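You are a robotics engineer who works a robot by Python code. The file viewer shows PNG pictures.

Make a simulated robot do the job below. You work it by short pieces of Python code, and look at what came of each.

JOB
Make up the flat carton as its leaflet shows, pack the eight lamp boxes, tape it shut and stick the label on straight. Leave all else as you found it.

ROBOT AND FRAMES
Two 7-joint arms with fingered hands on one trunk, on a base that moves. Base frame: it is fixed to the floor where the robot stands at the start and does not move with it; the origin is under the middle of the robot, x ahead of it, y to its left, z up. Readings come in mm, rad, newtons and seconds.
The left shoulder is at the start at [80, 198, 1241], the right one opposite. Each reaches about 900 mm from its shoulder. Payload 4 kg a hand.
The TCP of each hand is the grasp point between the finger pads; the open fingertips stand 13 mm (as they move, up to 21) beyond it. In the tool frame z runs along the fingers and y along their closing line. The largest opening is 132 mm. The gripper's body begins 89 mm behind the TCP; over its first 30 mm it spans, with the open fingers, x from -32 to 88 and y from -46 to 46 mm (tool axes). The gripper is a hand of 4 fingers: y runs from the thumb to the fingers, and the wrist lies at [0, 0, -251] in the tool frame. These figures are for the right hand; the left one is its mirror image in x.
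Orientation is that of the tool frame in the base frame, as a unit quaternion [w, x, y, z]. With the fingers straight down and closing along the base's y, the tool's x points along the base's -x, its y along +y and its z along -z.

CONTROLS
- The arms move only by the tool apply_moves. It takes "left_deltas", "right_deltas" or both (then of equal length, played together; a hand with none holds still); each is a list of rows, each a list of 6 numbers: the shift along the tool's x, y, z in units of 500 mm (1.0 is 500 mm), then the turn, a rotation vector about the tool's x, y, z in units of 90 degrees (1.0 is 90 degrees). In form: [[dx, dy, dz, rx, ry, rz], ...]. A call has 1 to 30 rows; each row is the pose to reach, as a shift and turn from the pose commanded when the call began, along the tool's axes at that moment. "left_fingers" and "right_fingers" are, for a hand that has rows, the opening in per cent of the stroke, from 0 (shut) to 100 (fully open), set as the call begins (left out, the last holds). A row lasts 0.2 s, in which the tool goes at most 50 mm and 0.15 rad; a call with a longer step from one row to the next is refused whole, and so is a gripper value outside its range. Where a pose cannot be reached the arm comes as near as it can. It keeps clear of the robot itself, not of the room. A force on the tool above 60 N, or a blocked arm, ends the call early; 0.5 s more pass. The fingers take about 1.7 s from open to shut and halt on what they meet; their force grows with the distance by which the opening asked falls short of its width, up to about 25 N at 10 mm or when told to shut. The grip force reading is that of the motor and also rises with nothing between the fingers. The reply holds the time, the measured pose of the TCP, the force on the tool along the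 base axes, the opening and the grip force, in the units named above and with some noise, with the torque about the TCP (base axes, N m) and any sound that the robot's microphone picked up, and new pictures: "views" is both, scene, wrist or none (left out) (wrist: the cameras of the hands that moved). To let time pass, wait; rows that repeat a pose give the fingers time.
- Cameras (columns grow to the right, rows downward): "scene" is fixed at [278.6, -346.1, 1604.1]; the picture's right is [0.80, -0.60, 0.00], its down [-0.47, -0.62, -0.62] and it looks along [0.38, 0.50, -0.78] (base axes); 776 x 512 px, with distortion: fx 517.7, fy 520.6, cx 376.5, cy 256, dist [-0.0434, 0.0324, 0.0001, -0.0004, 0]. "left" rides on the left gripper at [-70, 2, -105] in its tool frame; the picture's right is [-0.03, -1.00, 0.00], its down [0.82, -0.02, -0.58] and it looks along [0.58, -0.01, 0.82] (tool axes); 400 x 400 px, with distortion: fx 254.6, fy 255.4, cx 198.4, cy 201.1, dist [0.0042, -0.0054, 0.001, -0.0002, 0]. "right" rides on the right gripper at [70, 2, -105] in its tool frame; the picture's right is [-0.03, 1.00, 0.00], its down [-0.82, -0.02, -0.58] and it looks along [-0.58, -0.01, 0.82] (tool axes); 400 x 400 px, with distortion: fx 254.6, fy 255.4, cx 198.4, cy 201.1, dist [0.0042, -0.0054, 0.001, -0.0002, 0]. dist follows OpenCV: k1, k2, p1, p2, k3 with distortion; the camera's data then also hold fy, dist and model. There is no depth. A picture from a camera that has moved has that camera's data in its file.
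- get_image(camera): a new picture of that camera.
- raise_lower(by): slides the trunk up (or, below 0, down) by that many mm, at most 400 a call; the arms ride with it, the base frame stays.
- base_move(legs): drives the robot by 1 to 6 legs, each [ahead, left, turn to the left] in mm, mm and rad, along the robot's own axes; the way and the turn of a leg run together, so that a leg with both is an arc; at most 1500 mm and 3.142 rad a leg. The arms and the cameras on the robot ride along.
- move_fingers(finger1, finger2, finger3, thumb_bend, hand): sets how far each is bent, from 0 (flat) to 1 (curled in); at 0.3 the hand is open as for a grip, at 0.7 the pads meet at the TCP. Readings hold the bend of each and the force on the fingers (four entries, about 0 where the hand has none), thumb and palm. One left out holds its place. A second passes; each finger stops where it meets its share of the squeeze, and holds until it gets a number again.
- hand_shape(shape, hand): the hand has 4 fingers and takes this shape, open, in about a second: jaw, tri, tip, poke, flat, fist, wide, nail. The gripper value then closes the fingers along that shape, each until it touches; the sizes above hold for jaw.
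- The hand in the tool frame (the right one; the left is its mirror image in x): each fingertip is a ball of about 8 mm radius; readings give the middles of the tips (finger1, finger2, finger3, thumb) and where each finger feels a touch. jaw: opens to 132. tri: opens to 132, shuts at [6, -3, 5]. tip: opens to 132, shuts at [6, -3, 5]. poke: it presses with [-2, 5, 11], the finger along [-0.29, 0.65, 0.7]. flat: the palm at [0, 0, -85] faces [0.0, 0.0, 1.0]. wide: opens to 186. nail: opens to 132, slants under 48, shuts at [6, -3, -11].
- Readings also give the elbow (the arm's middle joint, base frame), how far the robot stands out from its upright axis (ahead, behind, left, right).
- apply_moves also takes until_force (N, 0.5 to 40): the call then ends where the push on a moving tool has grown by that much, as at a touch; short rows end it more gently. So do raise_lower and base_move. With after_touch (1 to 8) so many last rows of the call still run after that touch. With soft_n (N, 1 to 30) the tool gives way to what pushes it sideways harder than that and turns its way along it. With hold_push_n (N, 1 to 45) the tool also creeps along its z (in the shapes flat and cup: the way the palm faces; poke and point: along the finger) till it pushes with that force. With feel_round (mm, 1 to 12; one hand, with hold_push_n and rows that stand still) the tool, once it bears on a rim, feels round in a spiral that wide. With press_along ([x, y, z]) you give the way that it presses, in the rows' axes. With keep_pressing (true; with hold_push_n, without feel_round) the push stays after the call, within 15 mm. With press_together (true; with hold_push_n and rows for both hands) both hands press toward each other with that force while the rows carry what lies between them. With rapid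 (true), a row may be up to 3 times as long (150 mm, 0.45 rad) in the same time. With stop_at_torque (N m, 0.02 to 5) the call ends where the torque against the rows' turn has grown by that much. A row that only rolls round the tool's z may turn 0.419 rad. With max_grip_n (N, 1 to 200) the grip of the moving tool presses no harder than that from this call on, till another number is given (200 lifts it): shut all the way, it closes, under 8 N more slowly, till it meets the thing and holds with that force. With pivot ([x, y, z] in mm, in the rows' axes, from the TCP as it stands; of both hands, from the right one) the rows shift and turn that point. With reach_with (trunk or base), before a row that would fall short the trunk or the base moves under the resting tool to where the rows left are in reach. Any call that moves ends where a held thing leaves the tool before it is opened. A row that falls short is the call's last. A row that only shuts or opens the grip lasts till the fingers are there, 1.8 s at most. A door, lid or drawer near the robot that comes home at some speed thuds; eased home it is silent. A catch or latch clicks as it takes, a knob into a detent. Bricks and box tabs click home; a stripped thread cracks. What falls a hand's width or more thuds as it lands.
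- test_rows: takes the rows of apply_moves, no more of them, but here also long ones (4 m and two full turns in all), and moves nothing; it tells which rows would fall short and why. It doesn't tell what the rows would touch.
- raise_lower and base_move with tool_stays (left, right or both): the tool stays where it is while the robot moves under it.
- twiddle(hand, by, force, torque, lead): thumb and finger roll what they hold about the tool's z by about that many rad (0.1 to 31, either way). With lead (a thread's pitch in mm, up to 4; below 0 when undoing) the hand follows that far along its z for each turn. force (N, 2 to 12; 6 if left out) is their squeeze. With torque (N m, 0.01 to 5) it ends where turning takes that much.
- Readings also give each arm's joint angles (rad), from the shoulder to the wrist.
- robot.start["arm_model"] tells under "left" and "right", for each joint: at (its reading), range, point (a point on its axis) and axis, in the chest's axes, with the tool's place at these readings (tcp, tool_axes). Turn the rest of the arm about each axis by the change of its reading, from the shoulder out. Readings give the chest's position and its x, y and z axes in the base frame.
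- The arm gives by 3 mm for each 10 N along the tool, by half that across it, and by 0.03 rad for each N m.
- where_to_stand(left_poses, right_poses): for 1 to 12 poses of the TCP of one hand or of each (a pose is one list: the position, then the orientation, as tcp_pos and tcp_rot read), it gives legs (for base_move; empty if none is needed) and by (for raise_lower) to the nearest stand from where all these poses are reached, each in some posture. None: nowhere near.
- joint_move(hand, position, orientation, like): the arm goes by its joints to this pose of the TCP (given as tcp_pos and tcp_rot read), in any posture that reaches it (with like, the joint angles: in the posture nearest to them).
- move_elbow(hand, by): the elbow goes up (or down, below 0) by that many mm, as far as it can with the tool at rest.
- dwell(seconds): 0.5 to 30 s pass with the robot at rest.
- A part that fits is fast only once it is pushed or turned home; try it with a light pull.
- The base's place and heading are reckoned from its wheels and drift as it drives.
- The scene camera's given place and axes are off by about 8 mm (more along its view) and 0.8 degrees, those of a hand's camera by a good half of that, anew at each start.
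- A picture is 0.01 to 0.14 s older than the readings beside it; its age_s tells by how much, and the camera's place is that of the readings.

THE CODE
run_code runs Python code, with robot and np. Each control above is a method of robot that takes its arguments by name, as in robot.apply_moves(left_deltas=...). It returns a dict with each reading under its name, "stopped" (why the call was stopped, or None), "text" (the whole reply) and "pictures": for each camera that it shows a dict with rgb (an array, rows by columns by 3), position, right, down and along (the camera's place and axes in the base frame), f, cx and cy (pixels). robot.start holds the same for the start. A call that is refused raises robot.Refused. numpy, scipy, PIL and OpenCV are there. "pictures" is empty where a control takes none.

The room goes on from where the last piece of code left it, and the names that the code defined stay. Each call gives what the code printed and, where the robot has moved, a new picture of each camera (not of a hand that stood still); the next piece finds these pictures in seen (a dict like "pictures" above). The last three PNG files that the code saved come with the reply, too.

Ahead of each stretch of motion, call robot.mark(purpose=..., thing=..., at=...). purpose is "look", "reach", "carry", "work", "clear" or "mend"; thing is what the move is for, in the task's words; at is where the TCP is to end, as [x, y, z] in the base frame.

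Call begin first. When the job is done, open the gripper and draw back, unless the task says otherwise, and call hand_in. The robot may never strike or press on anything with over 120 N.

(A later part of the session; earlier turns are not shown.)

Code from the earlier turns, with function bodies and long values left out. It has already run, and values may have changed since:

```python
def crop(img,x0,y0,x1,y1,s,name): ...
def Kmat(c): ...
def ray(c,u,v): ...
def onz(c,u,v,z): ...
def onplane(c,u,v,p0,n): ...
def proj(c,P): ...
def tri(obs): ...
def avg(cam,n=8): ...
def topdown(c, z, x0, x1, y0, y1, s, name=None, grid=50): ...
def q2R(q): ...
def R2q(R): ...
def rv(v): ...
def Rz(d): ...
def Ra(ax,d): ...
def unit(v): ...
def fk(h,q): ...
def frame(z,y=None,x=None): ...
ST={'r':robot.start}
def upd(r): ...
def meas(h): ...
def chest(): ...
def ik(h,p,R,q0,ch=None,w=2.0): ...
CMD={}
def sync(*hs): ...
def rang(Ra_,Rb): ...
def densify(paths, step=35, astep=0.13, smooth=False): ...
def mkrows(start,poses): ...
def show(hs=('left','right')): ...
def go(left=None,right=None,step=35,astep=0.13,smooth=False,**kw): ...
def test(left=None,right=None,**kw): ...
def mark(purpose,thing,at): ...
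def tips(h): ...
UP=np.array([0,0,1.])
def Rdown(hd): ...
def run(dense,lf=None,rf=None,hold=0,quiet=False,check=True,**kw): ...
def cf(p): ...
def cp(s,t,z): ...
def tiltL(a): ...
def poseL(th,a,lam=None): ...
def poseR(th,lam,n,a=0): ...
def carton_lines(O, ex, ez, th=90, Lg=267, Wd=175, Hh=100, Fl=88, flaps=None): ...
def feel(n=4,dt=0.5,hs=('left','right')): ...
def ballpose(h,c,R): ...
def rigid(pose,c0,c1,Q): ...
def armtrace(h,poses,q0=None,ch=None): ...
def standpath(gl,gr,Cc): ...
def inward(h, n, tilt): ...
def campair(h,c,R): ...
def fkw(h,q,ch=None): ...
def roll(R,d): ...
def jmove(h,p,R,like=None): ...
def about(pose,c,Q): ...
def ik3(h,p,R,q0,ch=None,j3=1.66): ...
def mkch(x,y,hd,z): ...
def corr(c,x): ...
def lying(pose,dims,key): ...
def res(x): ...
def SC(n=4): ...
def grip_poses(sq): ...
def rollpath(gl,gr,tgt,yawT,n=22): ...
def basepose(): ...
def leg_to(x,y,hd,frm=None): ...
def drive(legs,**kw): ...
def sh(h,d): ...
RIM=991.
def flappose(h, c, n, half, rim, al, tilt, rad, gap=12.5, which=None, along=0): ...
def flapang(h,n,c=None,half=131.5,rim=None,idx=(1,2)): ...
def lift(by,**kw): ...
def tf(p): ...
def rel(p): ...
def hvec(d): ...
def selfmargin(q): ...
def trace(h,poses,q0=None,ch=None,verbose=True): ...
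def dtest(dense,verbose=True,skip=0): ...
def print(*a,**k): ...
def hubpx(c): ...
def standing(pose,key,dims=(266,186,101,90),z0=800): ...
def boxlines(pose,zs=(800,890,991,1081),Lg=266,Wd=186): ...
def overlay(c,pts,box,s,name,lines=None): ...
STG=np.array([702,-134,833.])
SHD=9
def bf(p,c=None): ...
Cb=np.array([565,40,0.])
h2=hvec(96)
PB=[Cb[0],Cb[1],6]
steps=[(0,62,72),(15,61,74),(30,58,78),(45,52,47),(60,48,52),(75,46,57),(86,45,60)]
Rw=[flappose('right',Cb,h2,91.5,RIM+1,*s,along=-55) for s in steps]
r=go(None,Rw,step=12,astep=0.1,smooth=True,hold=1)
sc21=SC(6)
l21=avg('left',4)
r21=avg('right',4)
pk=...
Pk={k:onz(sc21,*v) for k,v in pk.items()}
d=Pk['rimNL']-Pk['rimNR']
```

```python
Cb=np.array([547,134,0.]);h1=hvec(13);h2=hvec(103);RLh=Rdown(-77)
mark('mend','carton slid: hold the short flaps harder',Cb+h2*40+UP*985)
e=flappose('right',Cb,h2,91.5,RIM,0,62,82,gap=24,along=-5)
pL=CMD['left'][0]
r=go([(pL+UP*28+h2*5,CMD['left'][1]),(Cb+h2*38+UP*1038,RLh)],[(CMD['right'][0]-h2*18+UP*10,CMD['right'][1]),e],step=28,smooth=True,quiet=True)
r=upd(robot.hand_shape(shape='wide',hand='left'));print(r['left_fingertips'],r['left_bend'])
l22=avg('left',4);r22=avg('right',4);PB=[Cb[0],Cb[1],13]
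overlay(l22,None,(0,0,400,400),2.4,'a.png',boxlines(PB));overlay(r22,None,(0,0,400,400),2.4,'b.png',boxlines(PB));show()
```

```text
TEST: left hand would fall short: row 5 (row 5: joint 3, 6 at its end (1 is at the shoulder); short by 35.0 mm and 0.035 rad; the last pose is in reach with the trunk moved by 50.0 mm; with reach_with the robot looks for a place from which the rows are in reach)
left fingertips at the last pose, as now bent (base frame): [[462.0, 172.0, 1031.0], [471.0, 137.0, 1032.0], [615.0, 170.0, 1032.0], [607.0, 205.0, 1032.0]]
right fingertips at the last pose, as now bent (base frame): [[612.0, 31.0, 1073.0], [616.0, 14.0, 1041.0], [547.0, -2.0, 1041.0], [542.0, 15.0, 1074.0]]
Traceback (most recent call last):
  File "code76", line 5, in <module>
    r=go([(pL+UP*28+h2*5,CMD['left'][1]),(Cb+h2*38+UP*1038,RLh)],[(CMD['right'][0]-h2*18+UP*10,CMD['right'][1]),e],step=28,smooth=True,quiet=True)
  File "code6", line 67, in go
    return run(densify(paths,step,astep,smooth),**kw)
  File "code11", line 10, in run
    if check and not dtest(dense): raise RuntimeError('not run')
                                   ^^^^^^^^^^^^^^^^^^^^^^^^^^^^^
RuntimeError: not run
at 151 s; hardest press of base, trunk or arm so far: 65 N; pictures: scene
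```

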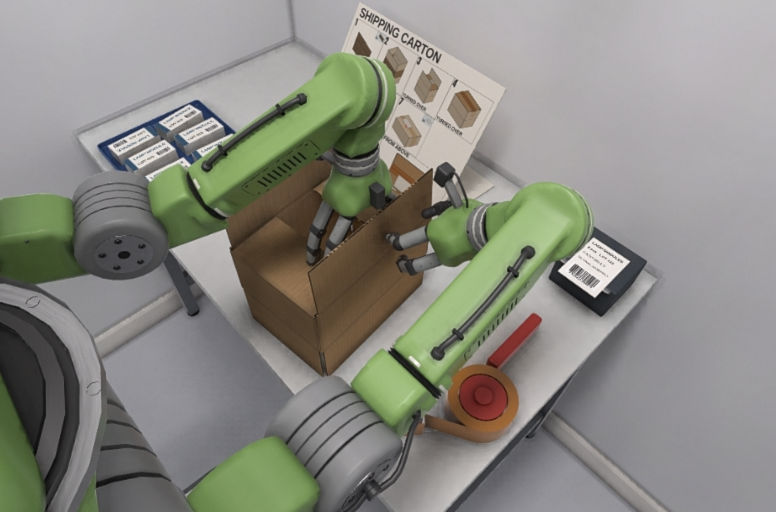

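```python
e=flappose('right',Cb,h2,91.5,RIM,0,64,83,gap=22,which='low',along=0)
pL=CMD['left'][0]
Lw=[(pL+UP*20+h2*6,CMD['left'][1]),(Cb+h2*30+UP*1024,Ra(h2,-3)@RLh),(Cb+h2*40+UP*998,RLh)]
Rw=[(CMD['right'][0]-h2*16+UP*12,CMD['right'][1]),(e[0]-h2*22-UP*12,e[1]),e]
r=go(Lw,Rw,step=22,smooth=True,hold=1)
l22=avg('left',4);r22=avg('right',4);PB=[Cb[0],Cb[1],13]
overlay(l22,None,(0,0,400,400),2.4,'a.png',boxlines(PB));overlay(r22,None,(0,0,400,400),2.4,'b.png',boxlines(PB))
```

```text
left p [ 538.6  173.2 1000.9] err [0.6 0.2 2.9] z [   0.   -1. -100.] x [ 23. -97.   1.] F [1.7, -0.8, 2.9] M [0.01, 0.02, 0.01] open 131.8 ff [1.3, 0.3, 0.3, 0.0, 1.1, 0.1] q [-0.09, -0.45, 1.57, 0.92, 1.2, -2.75, -1.71]
right p [ 569.8   26.1 1091.8] err [-2.  -0.6 -0.6] z [-20.  88. -44.] x [-10.  43.  90.] F [-0.2, 0.0, 0.3] M [0.02, -0.01, -0.02] open 55.1 ff [0.0, 0.1, 0.1, 0.0, 0.0, 0.0] q [0.03, -0.18, 1.28, 0.83, 2.1, -2.4, 1.16]
t 153.3 stopped None
at 153 s; hardest press of base, trunk or arm so far: 65 N; pictures: scene, right, left, a.png, b.png
```

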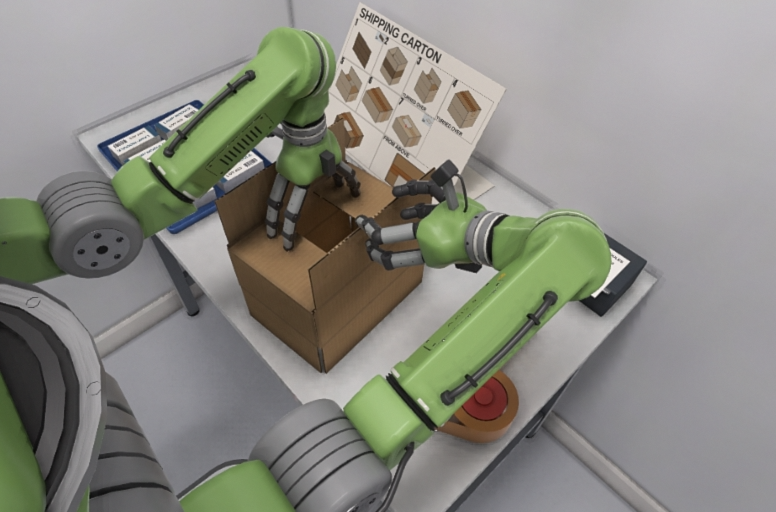

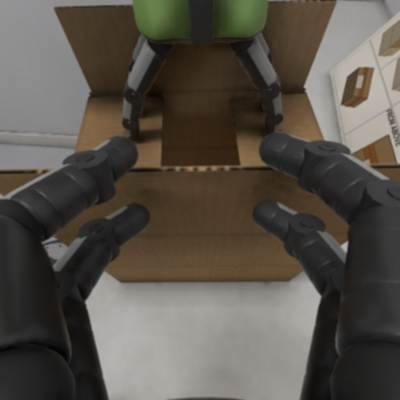

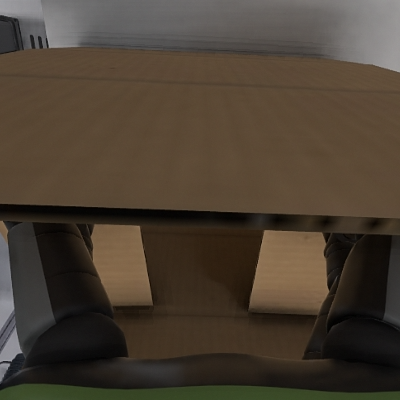

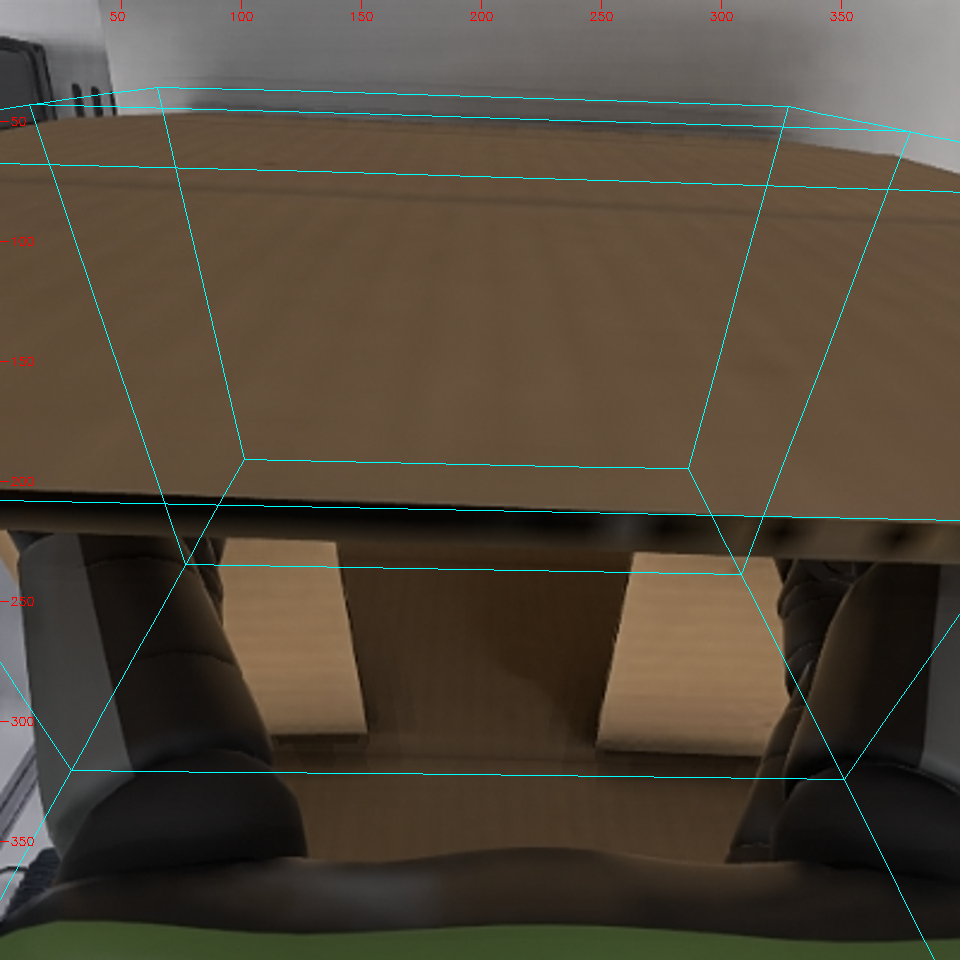

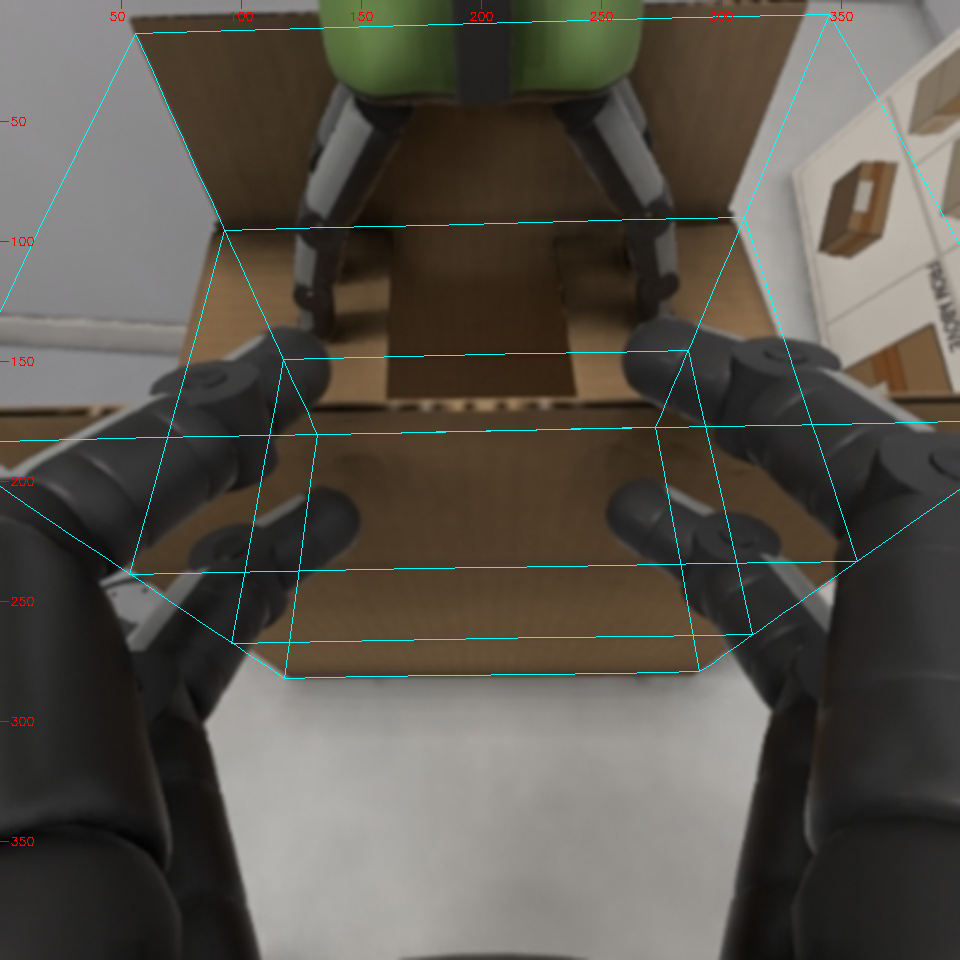

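```python
steps=[(3,64,83),(10,63,78),(19,61,72),(28,58,66)]
Rw=[flappose('right',Cb,h2,91.5,RIM+1,*s,which='low') for s in steps]
mark('work','right long flap of the bottom: fold it down',Rw[-1][0])
r=go(None,Rw,step=7,astep=0.1,smooth=True,hold=2)
print(ST['r']['left_finger forces'],ST['r']['left_contact_force'],ST['r'].get('right_touch'))
r23=avg('right',3);overlay(r23,None,(0,0,400,400),2.4,'b.png',boxlines(PB))
```

```text
right p [ 561.6   69.1 1075.2] err [-0.3 -0.3  1.1] z [-18.  83. -53.] x [-12.  52.  85.] F [-0.2, -2.9, 3.5] M [0.0, -0.05, 0.01] open 55.0 ff [1.6, 1.5, 1.5, 0.0, 1.3, 0.1] q [-0.1, -0.19, 1.25, 0.9, 1.88, -2.28, 1.14]
t 155.8 stopped None
[0.6, 0.2, 0.3, 0.0, 0.8, 0.1] [-0.8, 0.9, 1.5] [[12.1, 36.1, 6.6], [-13.9, 35.9, 13.5], [-13.6, -36.2, 14.5], [12.2, -35.7, 7.4]]
at 156 s; hardest press of base, trunk or arm so far: 65 N; pictures: scene, right, b.png
```

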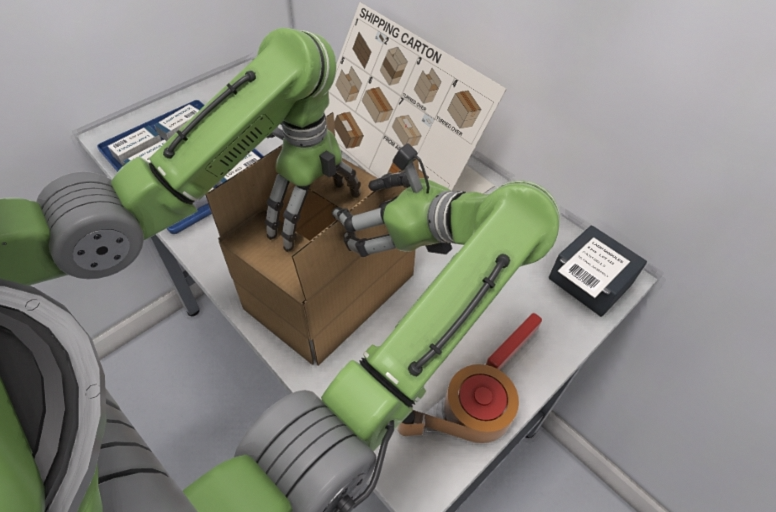

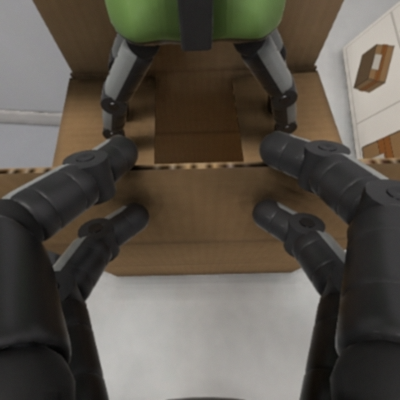

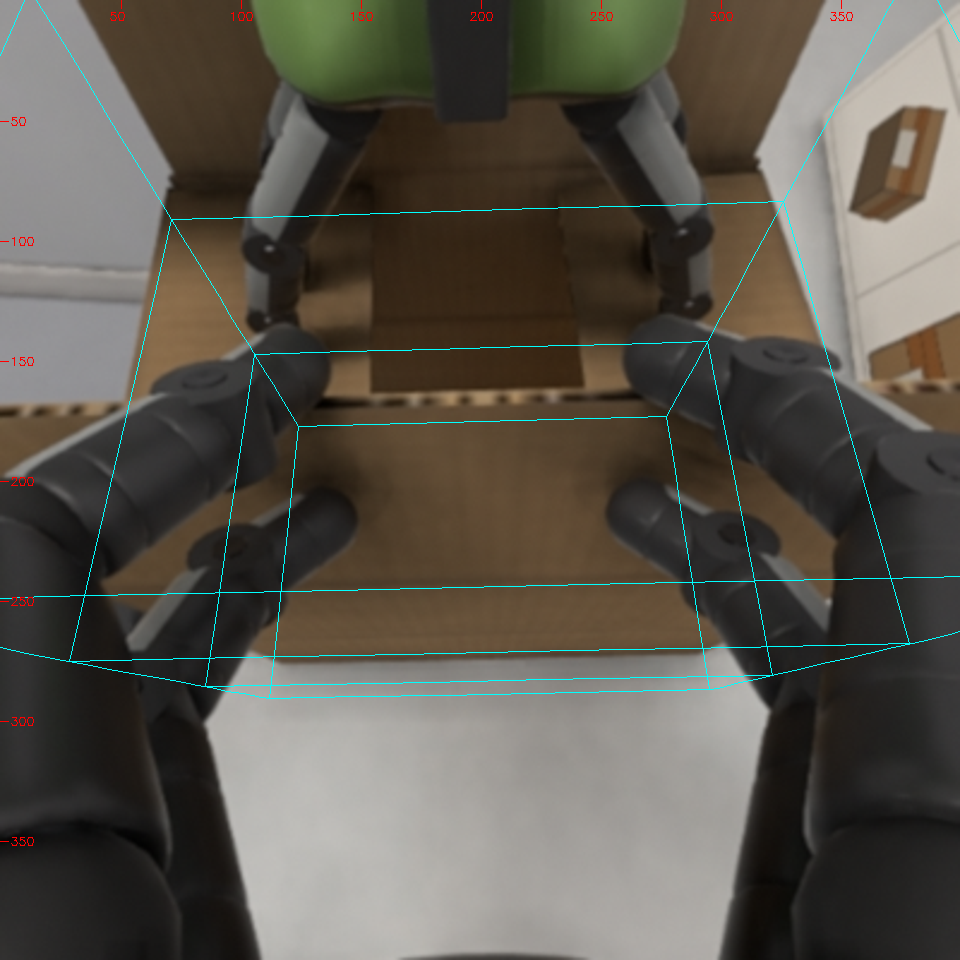

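```python
p,R=meas('right')
edge=bf(p+R@np.array([12.1,0,7]),Cb);low=bf(p+R@np.array([-13.7,0,14]),Cb);print('edge',edge,'low',low)
print('bottom',[bf(onz(r23,u,v,800),Cb) for u,v in((118,275),(292,271))],'crease',[bf(onz(r23,u,v,991),Cb) for u,v in((130,243),(280,241))],'left rim',[bf(onz(r23,u,v,991),Cb) for u,v in((71,77),(315,70))])
```

```text
edge [  -0.3  -54.2 1081.8] low [  -0.3  -61.9 1056.2]
bottom [array([-126.1,  -71.2,  800. ]), array([132.3, -70.7, 800. ])] crease [array([-57. , -69.9, 991. ]), array([ 62.1, -71. , 991. ])] left rim [array([-136.7,  113.2,  991. ]), array([125.3, 112.7, 991. ])]
at 156 s; hardest press of base, trunk or arm so far: 65 N; pictures: none, as the robot has not moved
```

```python
Cb=Cb+h2*22.3;PB=[Cb[0],Cb[1],13]
Hn=Cb-h2*91.5+UP*992
p0=CMD['right'];Rw=[]
for da,pre in((0.5,2.0),(5,3.0),(10,3.3),(16,3.3)):
    a=np.radians(10+da);q=about(p0,Hn,Ra(h1,-da));Rw.append((q[0]-pre*(h2*np.sin(a)+UP*np.cos(a)),q[1]))
Rw+=[flappose('right',Cb,h2,91.5,RIM+1,*s,which='low') for s in((36,43,59),(46,43,56))]
print([bf(p,Cb) for p,_ in Rw])
r=go(None,Rw,step=6,astep=0.08,smooth=True,hold=2)
print(ST['r']['left_finger forces'],ST['r']['left_contact_force'],ST['r'].get('right_touch'))
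r24=avg('right',3);overlay(r24,None,(0,0,400,400),2.4,'b.png',boxlines(PB))
```

```text
[array([   0. ,  -88.2, 1072.1]), array([   0. ,  -82.2, 1070.6]), array([   0. ,  -75.5, 1069.2]), array([   0. ,  -67.5, 1067.1]), array([  -0. ,  -57.2, 1063. ]), array([   0. ,  -50.1, 1055.8])]
right p [ 553.   107.2 1066.1] err [-0.3  0.3 10.3] z [-14.  66. -74.] x [-17.  72.  68.] F [-0.2, -1.6, 19.3] M [-0.28, 0.02, -0.15] open 55.9 ff [10.0, 11.1, 9.0, 0.0, 9.8, 0.1] q [-0.29, -0.13, 1.29, 0.9, 1.61, -2.3, 1.27]
t 158.3 stopped None
[0.7, 0.8, 0.4, 0.0, 0.9, 0.1] [1.2, -0.5, 2.5] [[12.6, 37.9, 8.6], [-13.7, 35.8, 14.6], [-13.7, -36.3, 14.0], [14.0, -36.9, 8.2]]
at 158 s; hardest press of base, trunk or arm so far: 65 N; pictures: scene, right, b.png
```

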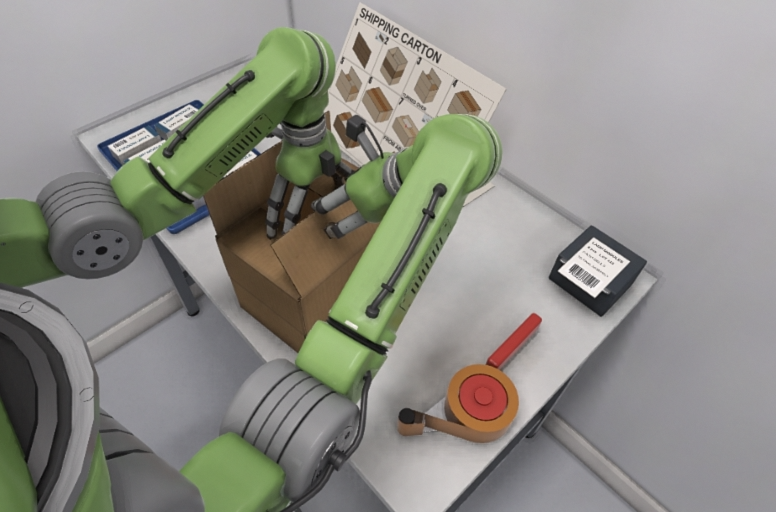

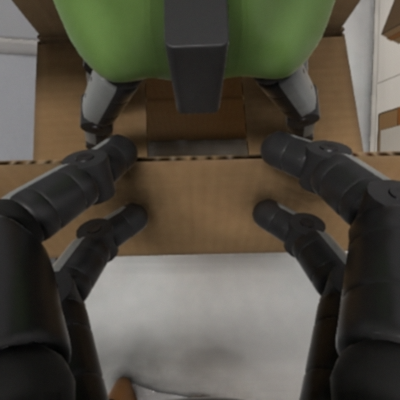

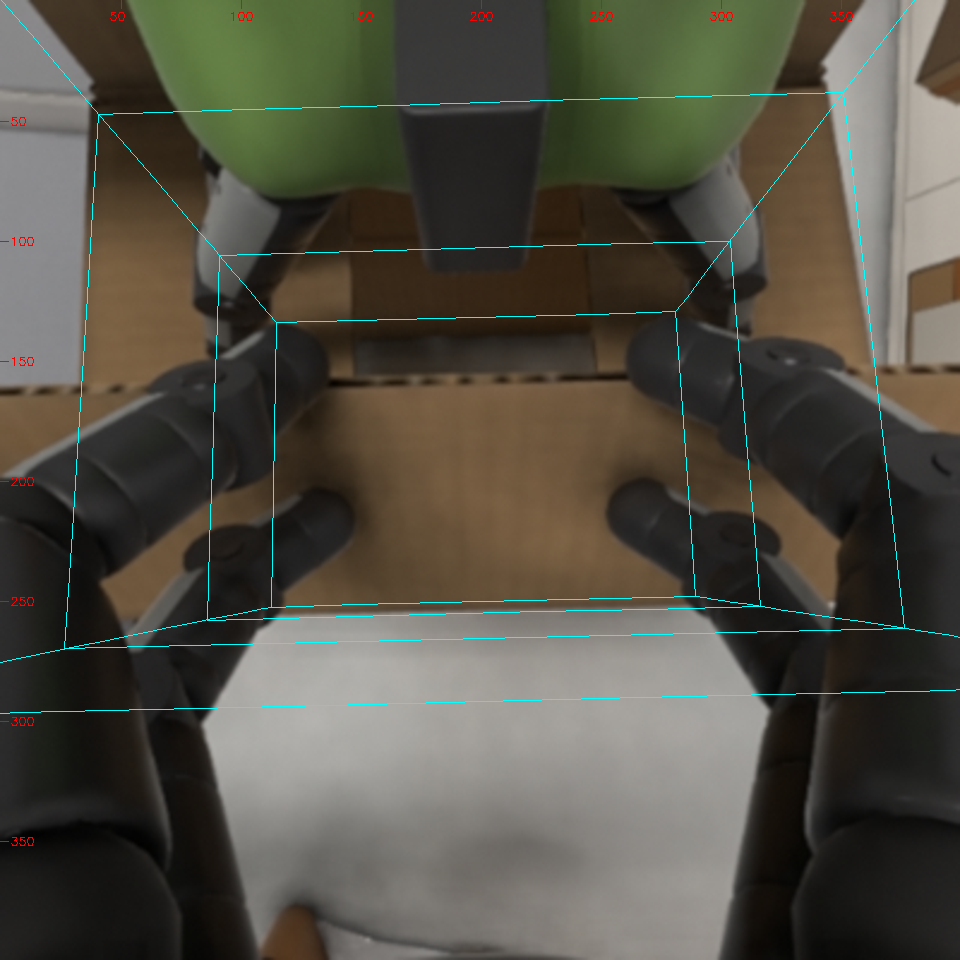

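```python
p,R=meas('right')
edge=bf(p+R@np.array([13.3,0,8.4]),Cb);low=bf(p+R@np.array([-13.7,0,14.3]),Cb);print('edge',edge,'low',low,'tcp',bf(p,Cb))
print('hinge',[bf(onz(r24,u,v,993),Cb) for u,v in((120,255),(285,252))],'left rim',[bf(onz(r24,u,v,991),Cb) for u,v in((38,37),(344,30))],'left bottom in',bf(onz(r24,200,140,800),Cb))
sc24=SC(4);overlay(sc24,None,(190,130,460,400),4,'a.png',boxlines([Cb[0]-2.5,Cb[1]-10,12]))
```

```text
edge [  -0.2  -34.3 1068.9] low [  -0.   -50.1 1046.3] tcp [  -0.2  -49.8 1066.1]
hinge [array([-61.2, -83.6, 993. ]), array([ 63.8, -84.3, 993. ])] left rim [array([-136. ,  102.7,  991. ]), array([127.9, 100.8, 991. ])] left bottom in [  3.1  79.2 800. ]
at 158 s; hardest press of base, trunk or arm so far: 65 N; pictures: a.png
```

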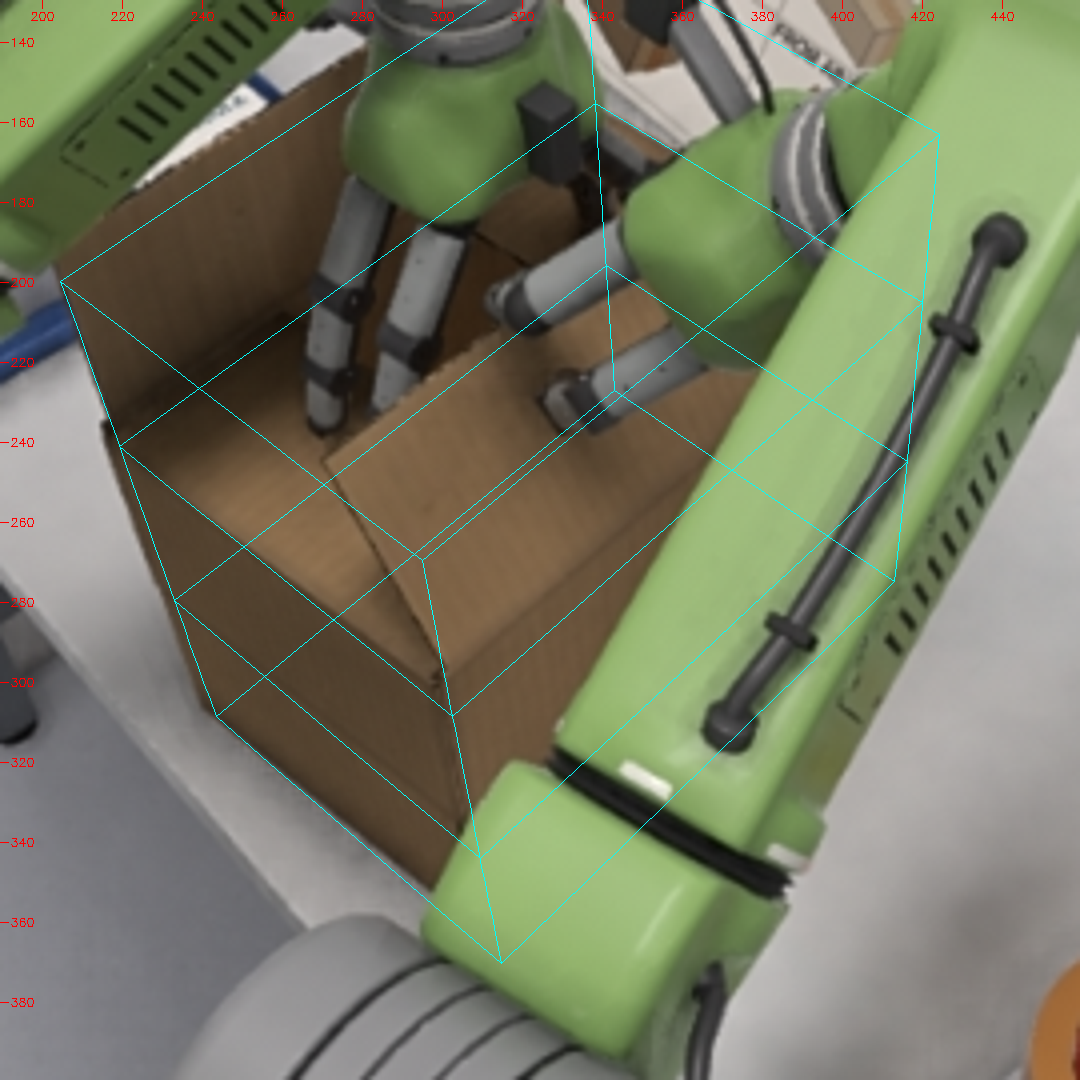

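```python
Cb=Cb+h2*9-h1*2;PB=[Cb[0],Cb[1],13]
pl_=(Cb+h2*42+UP*1000,RLh)
R1=flappose('right',Cb,h2,91.5,RIM+1,31,47,77,which='low')
r=go([pl_,pl_],[CMD['right'],R1],step=10,astep=0.1,quiet=True)
steps=[(40,46,72),(52,45,68),(65,45,65),(78,45,63),(86,45,62)]
Rw=[flappose('right',Cb,h2,91.5,RIM+1,*s,which='low') for s in steps]
r=go(None,Rw,step=9,astep=0.1,smooth=True,hold=2)
print(ST['r']['left_finger forces'],ST['r']['left_contact_force'],ST['r'].get('right_touch'))
r25=avg('right',3);overlay(r25,None,(0,0,400,400),2.4,'b.png',boxlines(PB))
```

```text
right p [ 542.   143.5 1037.2] err [-0.8  0.2 12.1] z [-15.  69. -71.] x [-16.  69.  71.] F [-0.6, -4.2, 20.6] M [-0.29, 0.19, 0.08] open 55.4 ff [0.0, 7.2, 14.1, 0.0, 0.0, 0.1] q [-0.35, -0.12, 1.19, 0.92, 1.51, -2.13, 1.17]
t 162.7 stopped None
[0.1, 6.1, 2.5, 0.1, 0.5, 0.0] [-0.2, 3.7, -0.8] [None, [-23.5, 35.6, 14.3], [-23.0, -35.5, 14.3], None]
at 163 s; hardest press of base, trunk or arm so far: 65 N; pictures: scene, right, left, b.png
```

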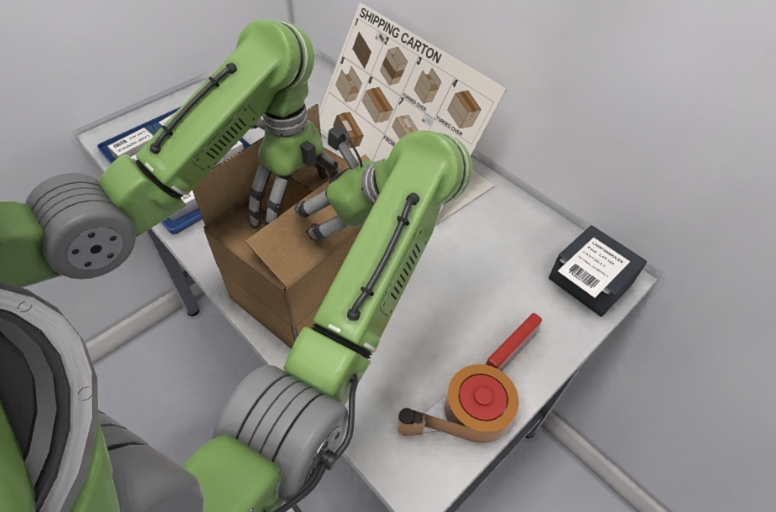

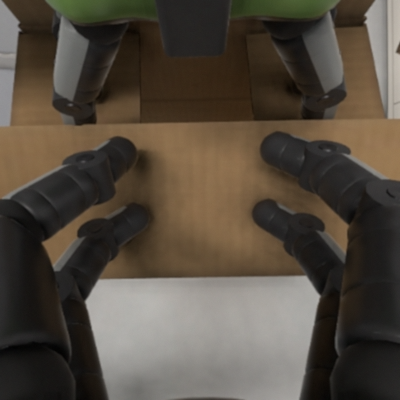

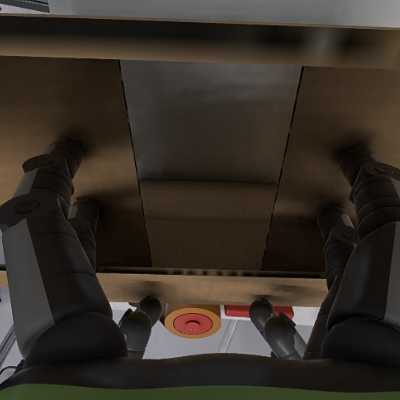

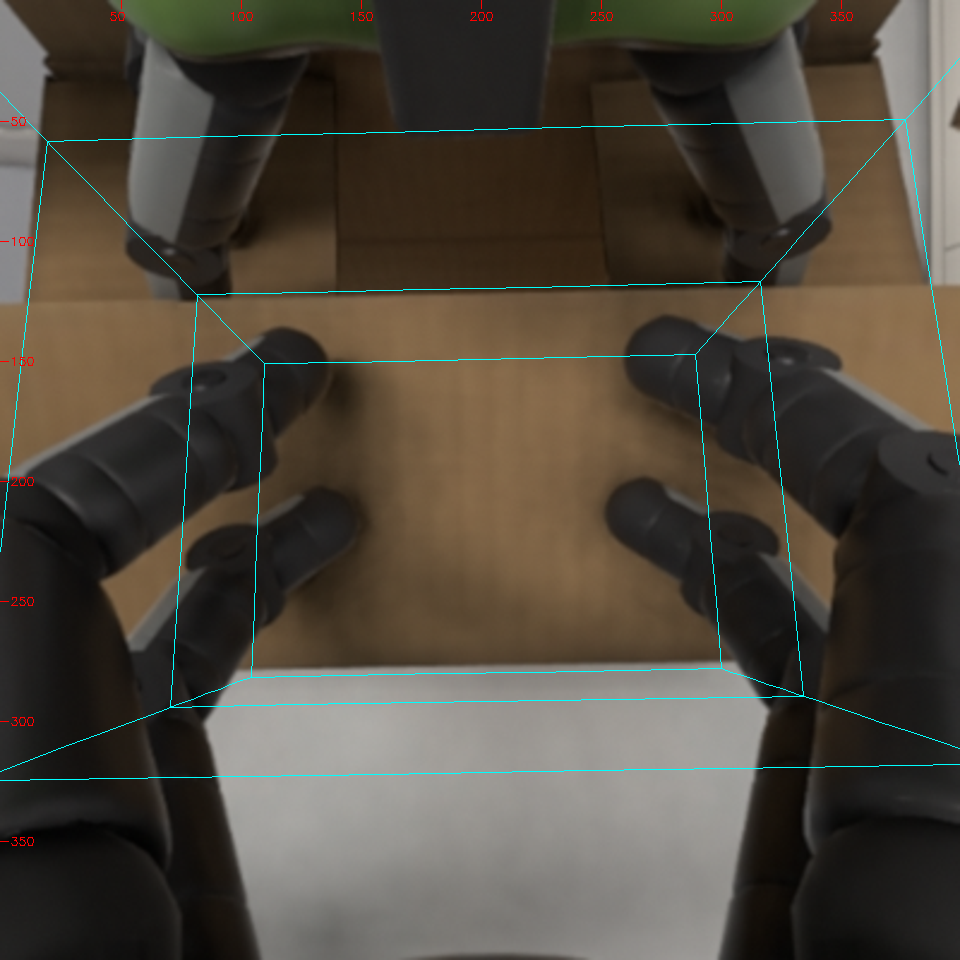

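```python
print([bf(onz(r25,u,v,993),Cb) for u,v in((100,278),(308,275))],[bf(onz(r25,u,v,991),Cb) for u,v in((19,25),(364,18))])
p,R=CMD['left']
Lw=[(p+h2*20+UP*6,R),(p+h2*26+UP*35,Ra(h2,-5)@R),(p+h2*26+UP*75,Ra(h2,-16)@R)]
mark('clear','short flaps of the bottom',Lw[-1][0])
r=go(Lw,None,step=16,smooth=True,lf=30,hold=1);show(('right',))
r26=avg('right',3);sc26=SC(3);overlay(r26,None,(0,0,400,400),2.4,'b.png',boxlines(PB))
```

```text
[array([-63.8, -65.9, 993. ]), array([ 66.8, -66.3, 993. ])] [array([-136.3,  122.2,  991. ]), array([127.3, 120.1, 991. ])]
SELF CLEARANCE left -0.11
Traceback (most recent call last):
  File "code83", line 5, in <module>
    r=go(Lw,None,step=16,smooth=True,lf=30,hold=1);show(('right',))
  File "code6", line 67, in go
    return run(densify(paths,step,astep,smooth),**kw)
  File "code11", line 10, in run
    if check and not dtest(dense): raise RuntimeError('not run')
                                   ^^^^^^^^^^^^^^^^^^^^^^^^^^^^^
RuntimeError: not run
at 163 s; hardest press of base, trunk or arm so far: 65 N; pictures: scene
```

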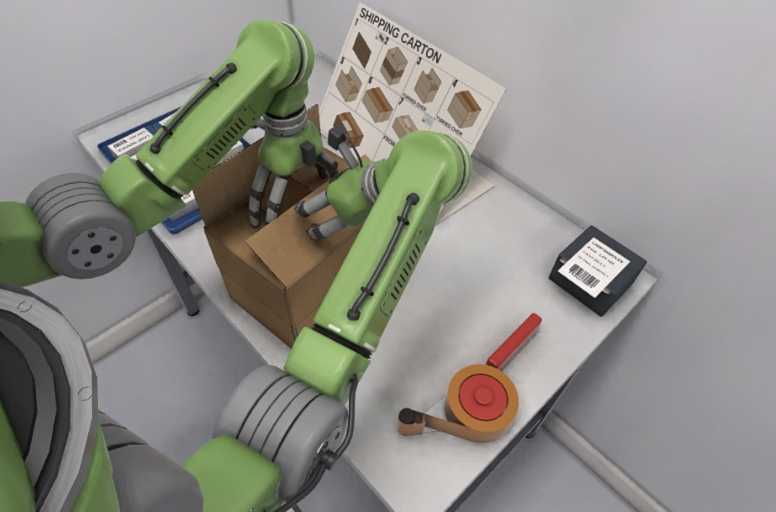

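```python
Lw=[(p+h2*20+UP*6,R),(p+h2*25+UP*24,R)]
r=go(Lw,None,step=16,smooth=True,lf=30,hold=1);show(('right',))
r26=avg('right',3);overlay(r26,None,(0,0,400,400),2.4,'b.png',boxlines([*(Cb+h2*27)[:2],13]))
ROLLER=np.array([-206.7,-30.5,4.5])
def gunpose(c,along,z,psi,lat=0):
    a=np.radians(psi);R=frame(h2,x=-h1*np.cos(a)+UP*np.sin(a))
    return (c*[1,1,0]+h1*along+h2*lat+UP*z-R@ROLLER,R)
def fwd(tilt): return Ra(h2,-tilt)@frame([0,0,-1],x=h1)
c=Cb+h2*27
for bx,by,zt in((100,100,1310),(110,70,1310),(100,100,1346)):
    ch=mkch(bx,by,13,zt);print(bx,by,zt)
    trace('left',[(c-h1*96+h2*90+UP*1105,fwd(18)),(c-h1*96+h2*78+UP*1067,fwd(15)),(c-h1*96+UP*1015,fwd(15))],[-.5,-.5,1.6,1,1.2,-2.7,0],ch)
    trace('right',[(STG,Rdown(SHD)),gunpose(c,160,939,100),gunpose(c,133,1006,85),gunpose(c,60,1006,70)],[0,.3,1,.4,1,-2.2,2.2],ch)
```

```text
left p [ 523.4  230.5 1022.3] err [ 0.5  1.2 -1.7] z [  -0.   -0. -100.] x [ 22. -97.   0.] F [0.2, 0.1, 0.2] M [0.0, -0.02, 0.01] open 39.6 ff [0.1, 0.0, 0.0, 0.0, 0.0, 0.1] q [0.06, -0.52, 1.68, 0.9, 1.3, -2.86, -1.75]
t 164.7 stopped None
right p [ 541.4  145.2 1029.1] err [-1.4  1.9  4. ] z [-15.  69. -71.] x [-16.  69.  71.] F [0.9, -0.3, 6.6] M [-0.05, -0.08, -0.04] open 55.4 ff [0.1, 4.2, 2.2, 0.1, 0.1, 0.1] q [-0.36, -0.12, 1.13, 0.97, 1.51, -2.13, 1.17]
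t 164.7 stopped None
100 100 1310
left q [ -55 -109  166  188  110 -286   15] err 14 0.11 m 0.01 elbow [ 105.  319. 1110.] wrist [ 316.  247. 1322.] wloc [244.  95.  12.]
left q [ -57 -105  166  174  113 -286   19] err 8 0.06 m 0.05 elbow [ 114.  316. 1109.] wrist [ 343.  235. 1298.] wloc [267.  77. -12.]
left q [ -80  -85  166  139   92 -267   24] err 0 0.00 m 0.25 elbow [ 149.  299. 1109.] wrist [ 375.  154. 1258.] wloc [280.  -9. -52.]
right q [  35    8  134    3   54 -176  183] err 0 0.00 m 0.67 elbow [ 405.  -98. 1154.] wrist [ 702. -134. 1084.] wloc [ 534. -363. -226.]
right q [  11   80   63    3  226 -207   77] err 0 0.00 m 1.40 elbow [ 512.  -42. 1206.] wrist [ 809.   -8. 1137.] wloc [ 667. -265. -173.]
right q [  13   26  143    3  231 -210   79] err 0 0.00 m 0.85 elbow [ 425.  -56. 1203.] wrist [ 731.  -26. 1215.] wloc [ 587. -265.  -95.]
right q [  17  -49  166   79  238 -215   79] err 0 0.00 m 0.10 elbow [ 311.  -70. 1129.] wrist [ 607.  -55. 1211.] wloc [ 459. -265.  -99.]
110 70 1310
left q [ -43 -115  166  194  115 -286    5] err 12 0.09 m -0.07 elbow [ 103.  288. 1113.] wrist [ 321.  243. 1324.] wloc [245. 122.  14.]
left q [ -45 -112  166  182  117 -286   10] err 6 0.05 m -0.02 elbow [ 109.  288. 1111.] wrist [ 345.  233. 1300.] wloc [265. 106. -10.]
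left q [ -72  -97  165  151   91 -265   16] err 0 0.00 m 0.13 elbow [ 139.  282. 1108.] wrist [ 375.  154. 1258.] wloc [277.  22. -52.]
right q [  29    0  142    3   54 -176  190] err 0 0.00 m 0.59 elbow [ 403. -116. 1154.] wrist [ 702. -134. 1084.] wloc [ 531. -332. -226.]
right q [   6   75   69    3  222 -200   74] err 0 0.00 m 1.34 elbow [ 513.  -58. 1202.] wrist [ 809.   -8. 1137.] wloc [ 664. -234. -173.]
right q [   7   22  147    3  225 -201   74] err 0 0.00 m 0.81 elbow [ 428.  -74. 1202.] wrist [ 731.  -26. 1215.] wloc [ 584. -234.  -95.]
right q [   9  -52  166   83  229 -204   73] err 0 0.00 m 0.07 elbow [ 314.  -94. 1126.] wrist [ 607.  -55. 1211.] wloc [ 456. -234.  -99.]
100 100 1346
left q [ -55 -107  166  178  111 -286   16] err 4 0.03 m 0.03 elbow [ 109.  318. 1146.] wrist [ 336.  241. 1339.] wloc [262.  85.  -7.]
left q [ -57 -105  166  165  103 -274   10] err 0 0.00 m 0.05 elbow [ 113.  317. 1145.] wrist [ 358.  230. 1310.] wloc [280.  69. -36.]
left q [ -80  -93  165  135   71 -240    6] err 0 0.00 m 0.17 elbow [ 135.  308. 1144.] wrist [ 375.  154. 1258.] wloc [280.  -9. -88.]
right q [  35   12  123    3   50 -165  179] err 0 0.00 m 0.70 elbow [ 411.  -98. 1177.] wrist [ 702. -134. 1084.] wloc [ 534. -363. -262.]
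right q [  11   87   47    3  225 -207   67] err 0 0.00 m 1.46 elbow [ 519.  -41. 1234.] wrist [ 809.   -8. 1137.] wloc [ 667. -265. -209.]
right q [  13   23  138    3  230 -210   71] err 0 0.00 m 0.83 elbow [ 425.  -56. 1226.] wrist [ 731.  -26. 1215.] wloc [ 586. -265. -131.]
right q [  17  -53  166   72  237 -216   68] err 0 0.00 m 0.06 elbow [ 304.  -71. 1162.] wrist [ 607.  -55. 1211.] wloc [ 459. -265. -135.]
at 165 s; hardest press of base, trunk or arm so far: 65 N; pictures: scene, right, left, b.png
```

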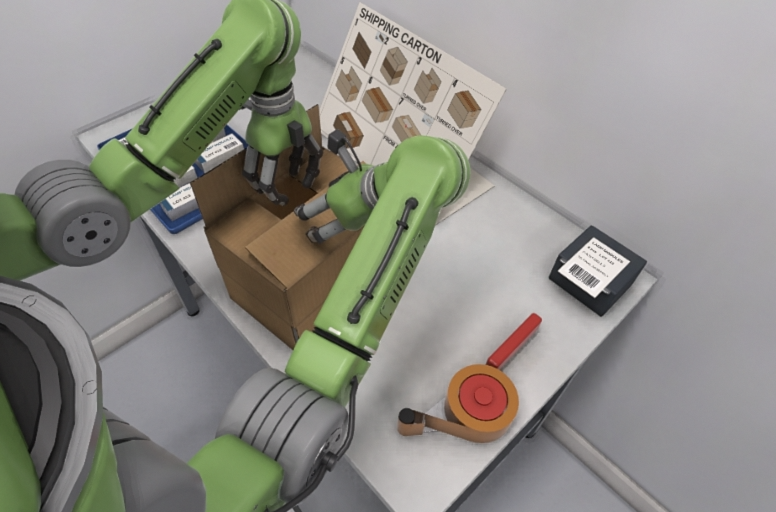

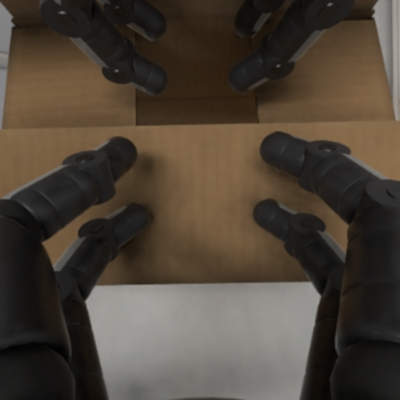

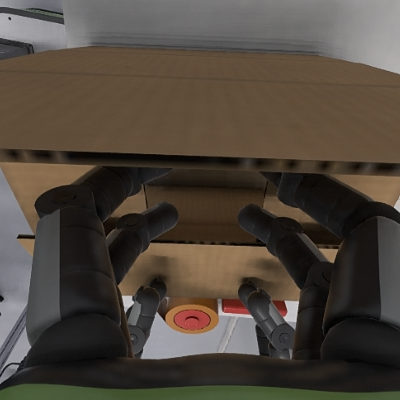

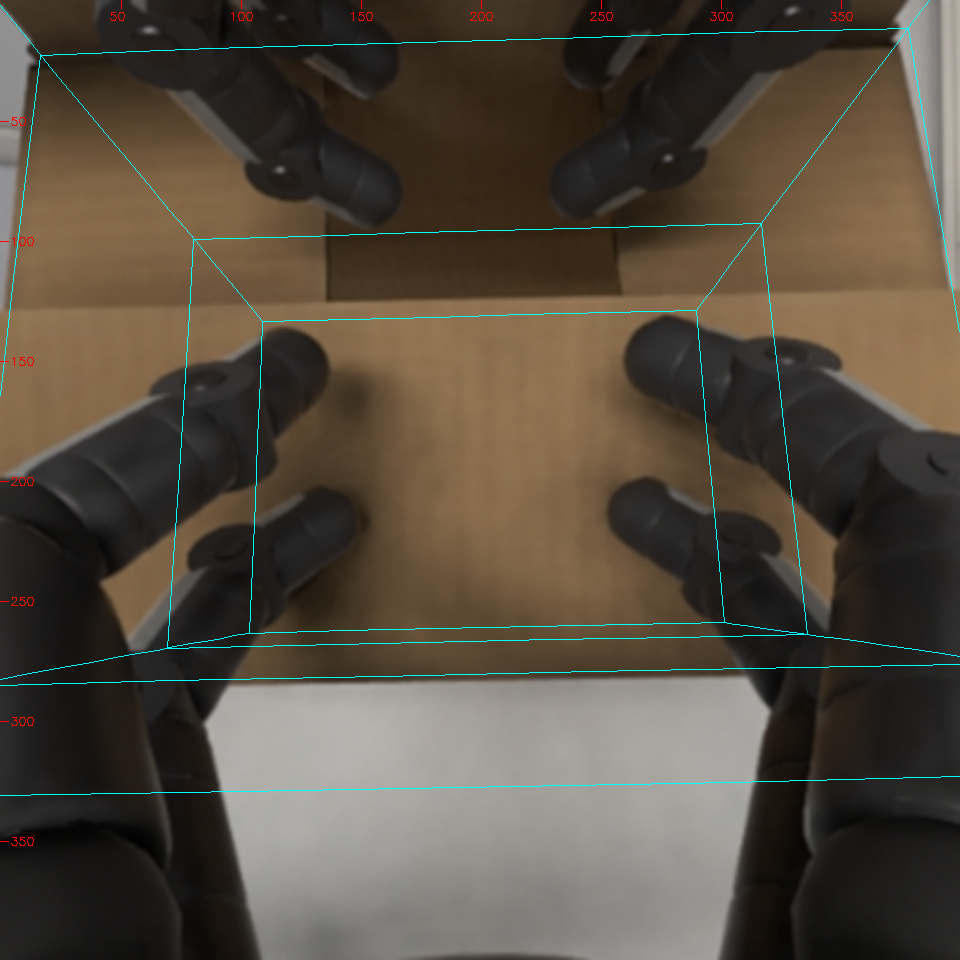

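```python
print([bf(onz(r26,u,v,993),Cb) for u,v in((88,285),(310,282))],[bf(onz(r26,u,v,991),Cb) for u,v in((12,22),(375,15))])
c=Cb+h2*26-h1*2
def lfold(al,along,tilt,half=26.5,rad=68):
    a=np.radians(al);lat=91.5-rad*np.sin(a)+11*np.cos(a);z=RIM+1.5+rad*np.cos(a)+11.5*np.sin(a);R=fwd(tilt)
    return (c+h1*along+h2*(lat-half)+UP*z-R@np.array([-18,0,5.]),R)
for bx,by,zt in((75,115,1346),(80,130,1346)):
    ch=mkch(bx,by,13,zt);print(bx,by,zt)
    trace('left',[(c+h2*42+UP*1024,RLh),(c-h1*10+h2*88+UP*1112,fwd(24)),lfold(0,-45,16),lfold(45,-65,12),lfold(90,-78,6,rad=65)],[-.5,-.5,1.6,1,1.2,-2.7,-1],ch)
    trace('right',[meas('right'),(STG,Rdown(SHD)),gunpose(c,160,939,92),gunpose(c,133,1006,90),gunpose(c,70,1006,88)],[0,.3,1,.4,1,-2.2,1.5],ch)
```

```text
[array([-68.7, -67. , 993. ]), array([ 64.4, -67.9, 993. ])] [array([-136.4,  120.6,  991. ]), array([130.5, 117. , 991. ])]
75 115 1346
left q [ -45  -26  165   58  106 -260 -163] err 0 0.00 m 0.84 elbow [ 233.  296. 1189.] wrist [ 521.  230. 1275.] wloc [460.  12. -71.]
left q [ -48  -65  166  134   84 -257  -16] err 0 0.00 m 0.45 elbow [ 166.  310. 1154.] wrist [ 401.  250. 1342.] wloc [348.  58.  -4.]
left q [ -49  -66  166  123   94 -262   -7] err 0 0.00 m 0.44 elbow [ 164.  310. 1153.] wrist [ 417.  241. 1312.] wloc [362.  46. -34.]
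left q [ -63  -57  166  109   99 -267   11] err 0 0.00 m 0.53 elbow [ 177.  296. 1159.] wrist [ 427.  190. 1303.] wloc [360.  -6. -43.]
left q [ -66  -53  166   90   93 -251    5] err 0 0.00 m 0.57 elbow [ 182.  291. 1161.] wrist [ 446.  169. 1261.] wloc [373. -30. -85.]
right q [  15  -54  165   72  170 -235   97] err 0 0.00 m 0.06 elbow [ 277.  -54. 1161.] wrist [ 580.  -29. 1206.] wloc [ 460. -254. -140.]
right q [  37   29  105    3   49 -164  176] err 0 0.00 m 0.87 elbow [ 413.  -92. 1181.] wrist [ 702. -134. 1084.] wloc [ 555. -384. -262.]
right q [  15   78   59    3  228 -213   61] err 0 0.00 m 1.37 elbow [ 486.  -38. 1230.] wrist [ 780.  -16. 1145.] wloc [ 658. -286. -201.]
right q [  16   48  110    3  232 -215   79] err 0 0.00 m 1.07 elbow [ 441.  -44. 1235.] wrist [ 747.  -24. 1213.] wloc [ 624. -286. -133.]
right q [  18    6  156    3  235 -219   82] err 0 0.00 m 0.65 elbow [ 372.  -53. 1223.] wrist [ 679.  -39. 1214.] wloc [ 553. -286. -132.]
80 130 1346
left q [ -49  -26  165   59  107 -260 -159] err 0 0.00 m 0.84 elbow [ 236.  307. 1189.] wrist [ 521.  230. 1275.] wloc [452.  -2. -71.]
left q [ -53  -65  166  134   84 -259  -11] err 0 0.00 m 0.45 elbow [ 169.  322. 1153.] wrist [ 401.  250. 1342.] wloc [340.  44.  -4.]
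left q [ -54  -66  166  123   94 -263   -2] err 0 0.00 m 0.44 elbow [ 167.  322. 1153.] wrist [ 417.  241. 1312.] wloc [354.  32. -34.]
left q [ -67  -56  166  108   99 -268   16] err 0 0.00 m 0.54 elbow [ 182.  307. 1160.] wrist [ 427.  190. 1303.] wloc [351. -19. -43.]
left q [ -70  -52  166   88   92 -251    9] err 0 0.00 m 0.58 elbow [ 187.  302. 1162.] wrist [ 446.  169. 1261.] wloc [365. -44. -85.]
right q [  18  -57  166   75  174 -241   99] err 0 0.00 m 0.02 elbow [ 277.  -42. 1159.] wrist [ 580.  -29. 1206.] wloc [ 452. -267. -140.]
right q [  40   27  107    3   49 -164  173] err 0 0.00 m 0.85 elbow [ 414.  -83. 1180.] wrist [ 702. -134. 1084.] wloc [ 547. -397. -262.]
right q [  18   72   66    3  230 -217   64] err 0 0.00 m 1.32 elbow [ 484.  -31. 1225.] wrist [ 780.  -16. 1145.] wloc [ 649. -300. -201.]
right q [  19   44  114    3  235 -219   82] err 0 0.00 m 1.03 elbow [ 441.  -36. 1233.] wrist [ 747.  -24. 1213.] wloc [ 615. -300. -133.]
right q [  21    3  160    3  239 -224   85] err 0 0.00 m 0.62 elbow [ 372.  -43. 1223.] wrist [ 679.  -39. 1214.] wloc [ 545. -300. -132.]
at 165 s; hardest press of base, trunk or arm so far: 65 N; pictures: none, as the robot has not moved
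```

```python
mark('reach','left long flap of the bottom',lfold(0,-45,16)[0])
cmdR=CMD['right']
r=drive([leg_to(72,108,13)],tool_stays='both');show()
r27=avg('right',3);l27=avg('left',3);Cb=c;PB=[Cb[0],Cb[1],13]
overlay(r27,None,(0,0,400,400),2.4,'b.png',boxlines(PB))
```

```text
base 70 112 13.2 [65.9, 112.8, 0.23] None [536.0, 275.0, 287.0, 310.0]
left p [ 522.   235.4 1022.8] err [0. 0. 0.] z [   0.   -0. -100.] x [ 23. -97.   0.] F [0.3, 0.1, -0.2] M [-0.02, -0.01, -0.01] open 39.9 ff [0.0, 0.1, 0.0, 0.1, 0.0, 0.0] q [-0.44, -0.22, 1.58, 0.65, 1.14, -2.69, -1.56]
right p [ 540.4  149.2 1027.8] err [0. 0. 0.] z [-16.  69. -71.] x [-16.  69.  70.] F [1.1, -0.5, 6.6] M [-0.08, 0.15, 0.04] open 55.8 ff [0.0, 1.3, 5.5, 0.0, 0.0, 0.1] q [0.13, -0.4, 1.38, 0.98, 1.84, -2.52, 1.2]
t 168.1 stopped None
at 168 s; hardest press of base, trunk or arm so far: 65 N; pictures: scene, right, left, b.png
```

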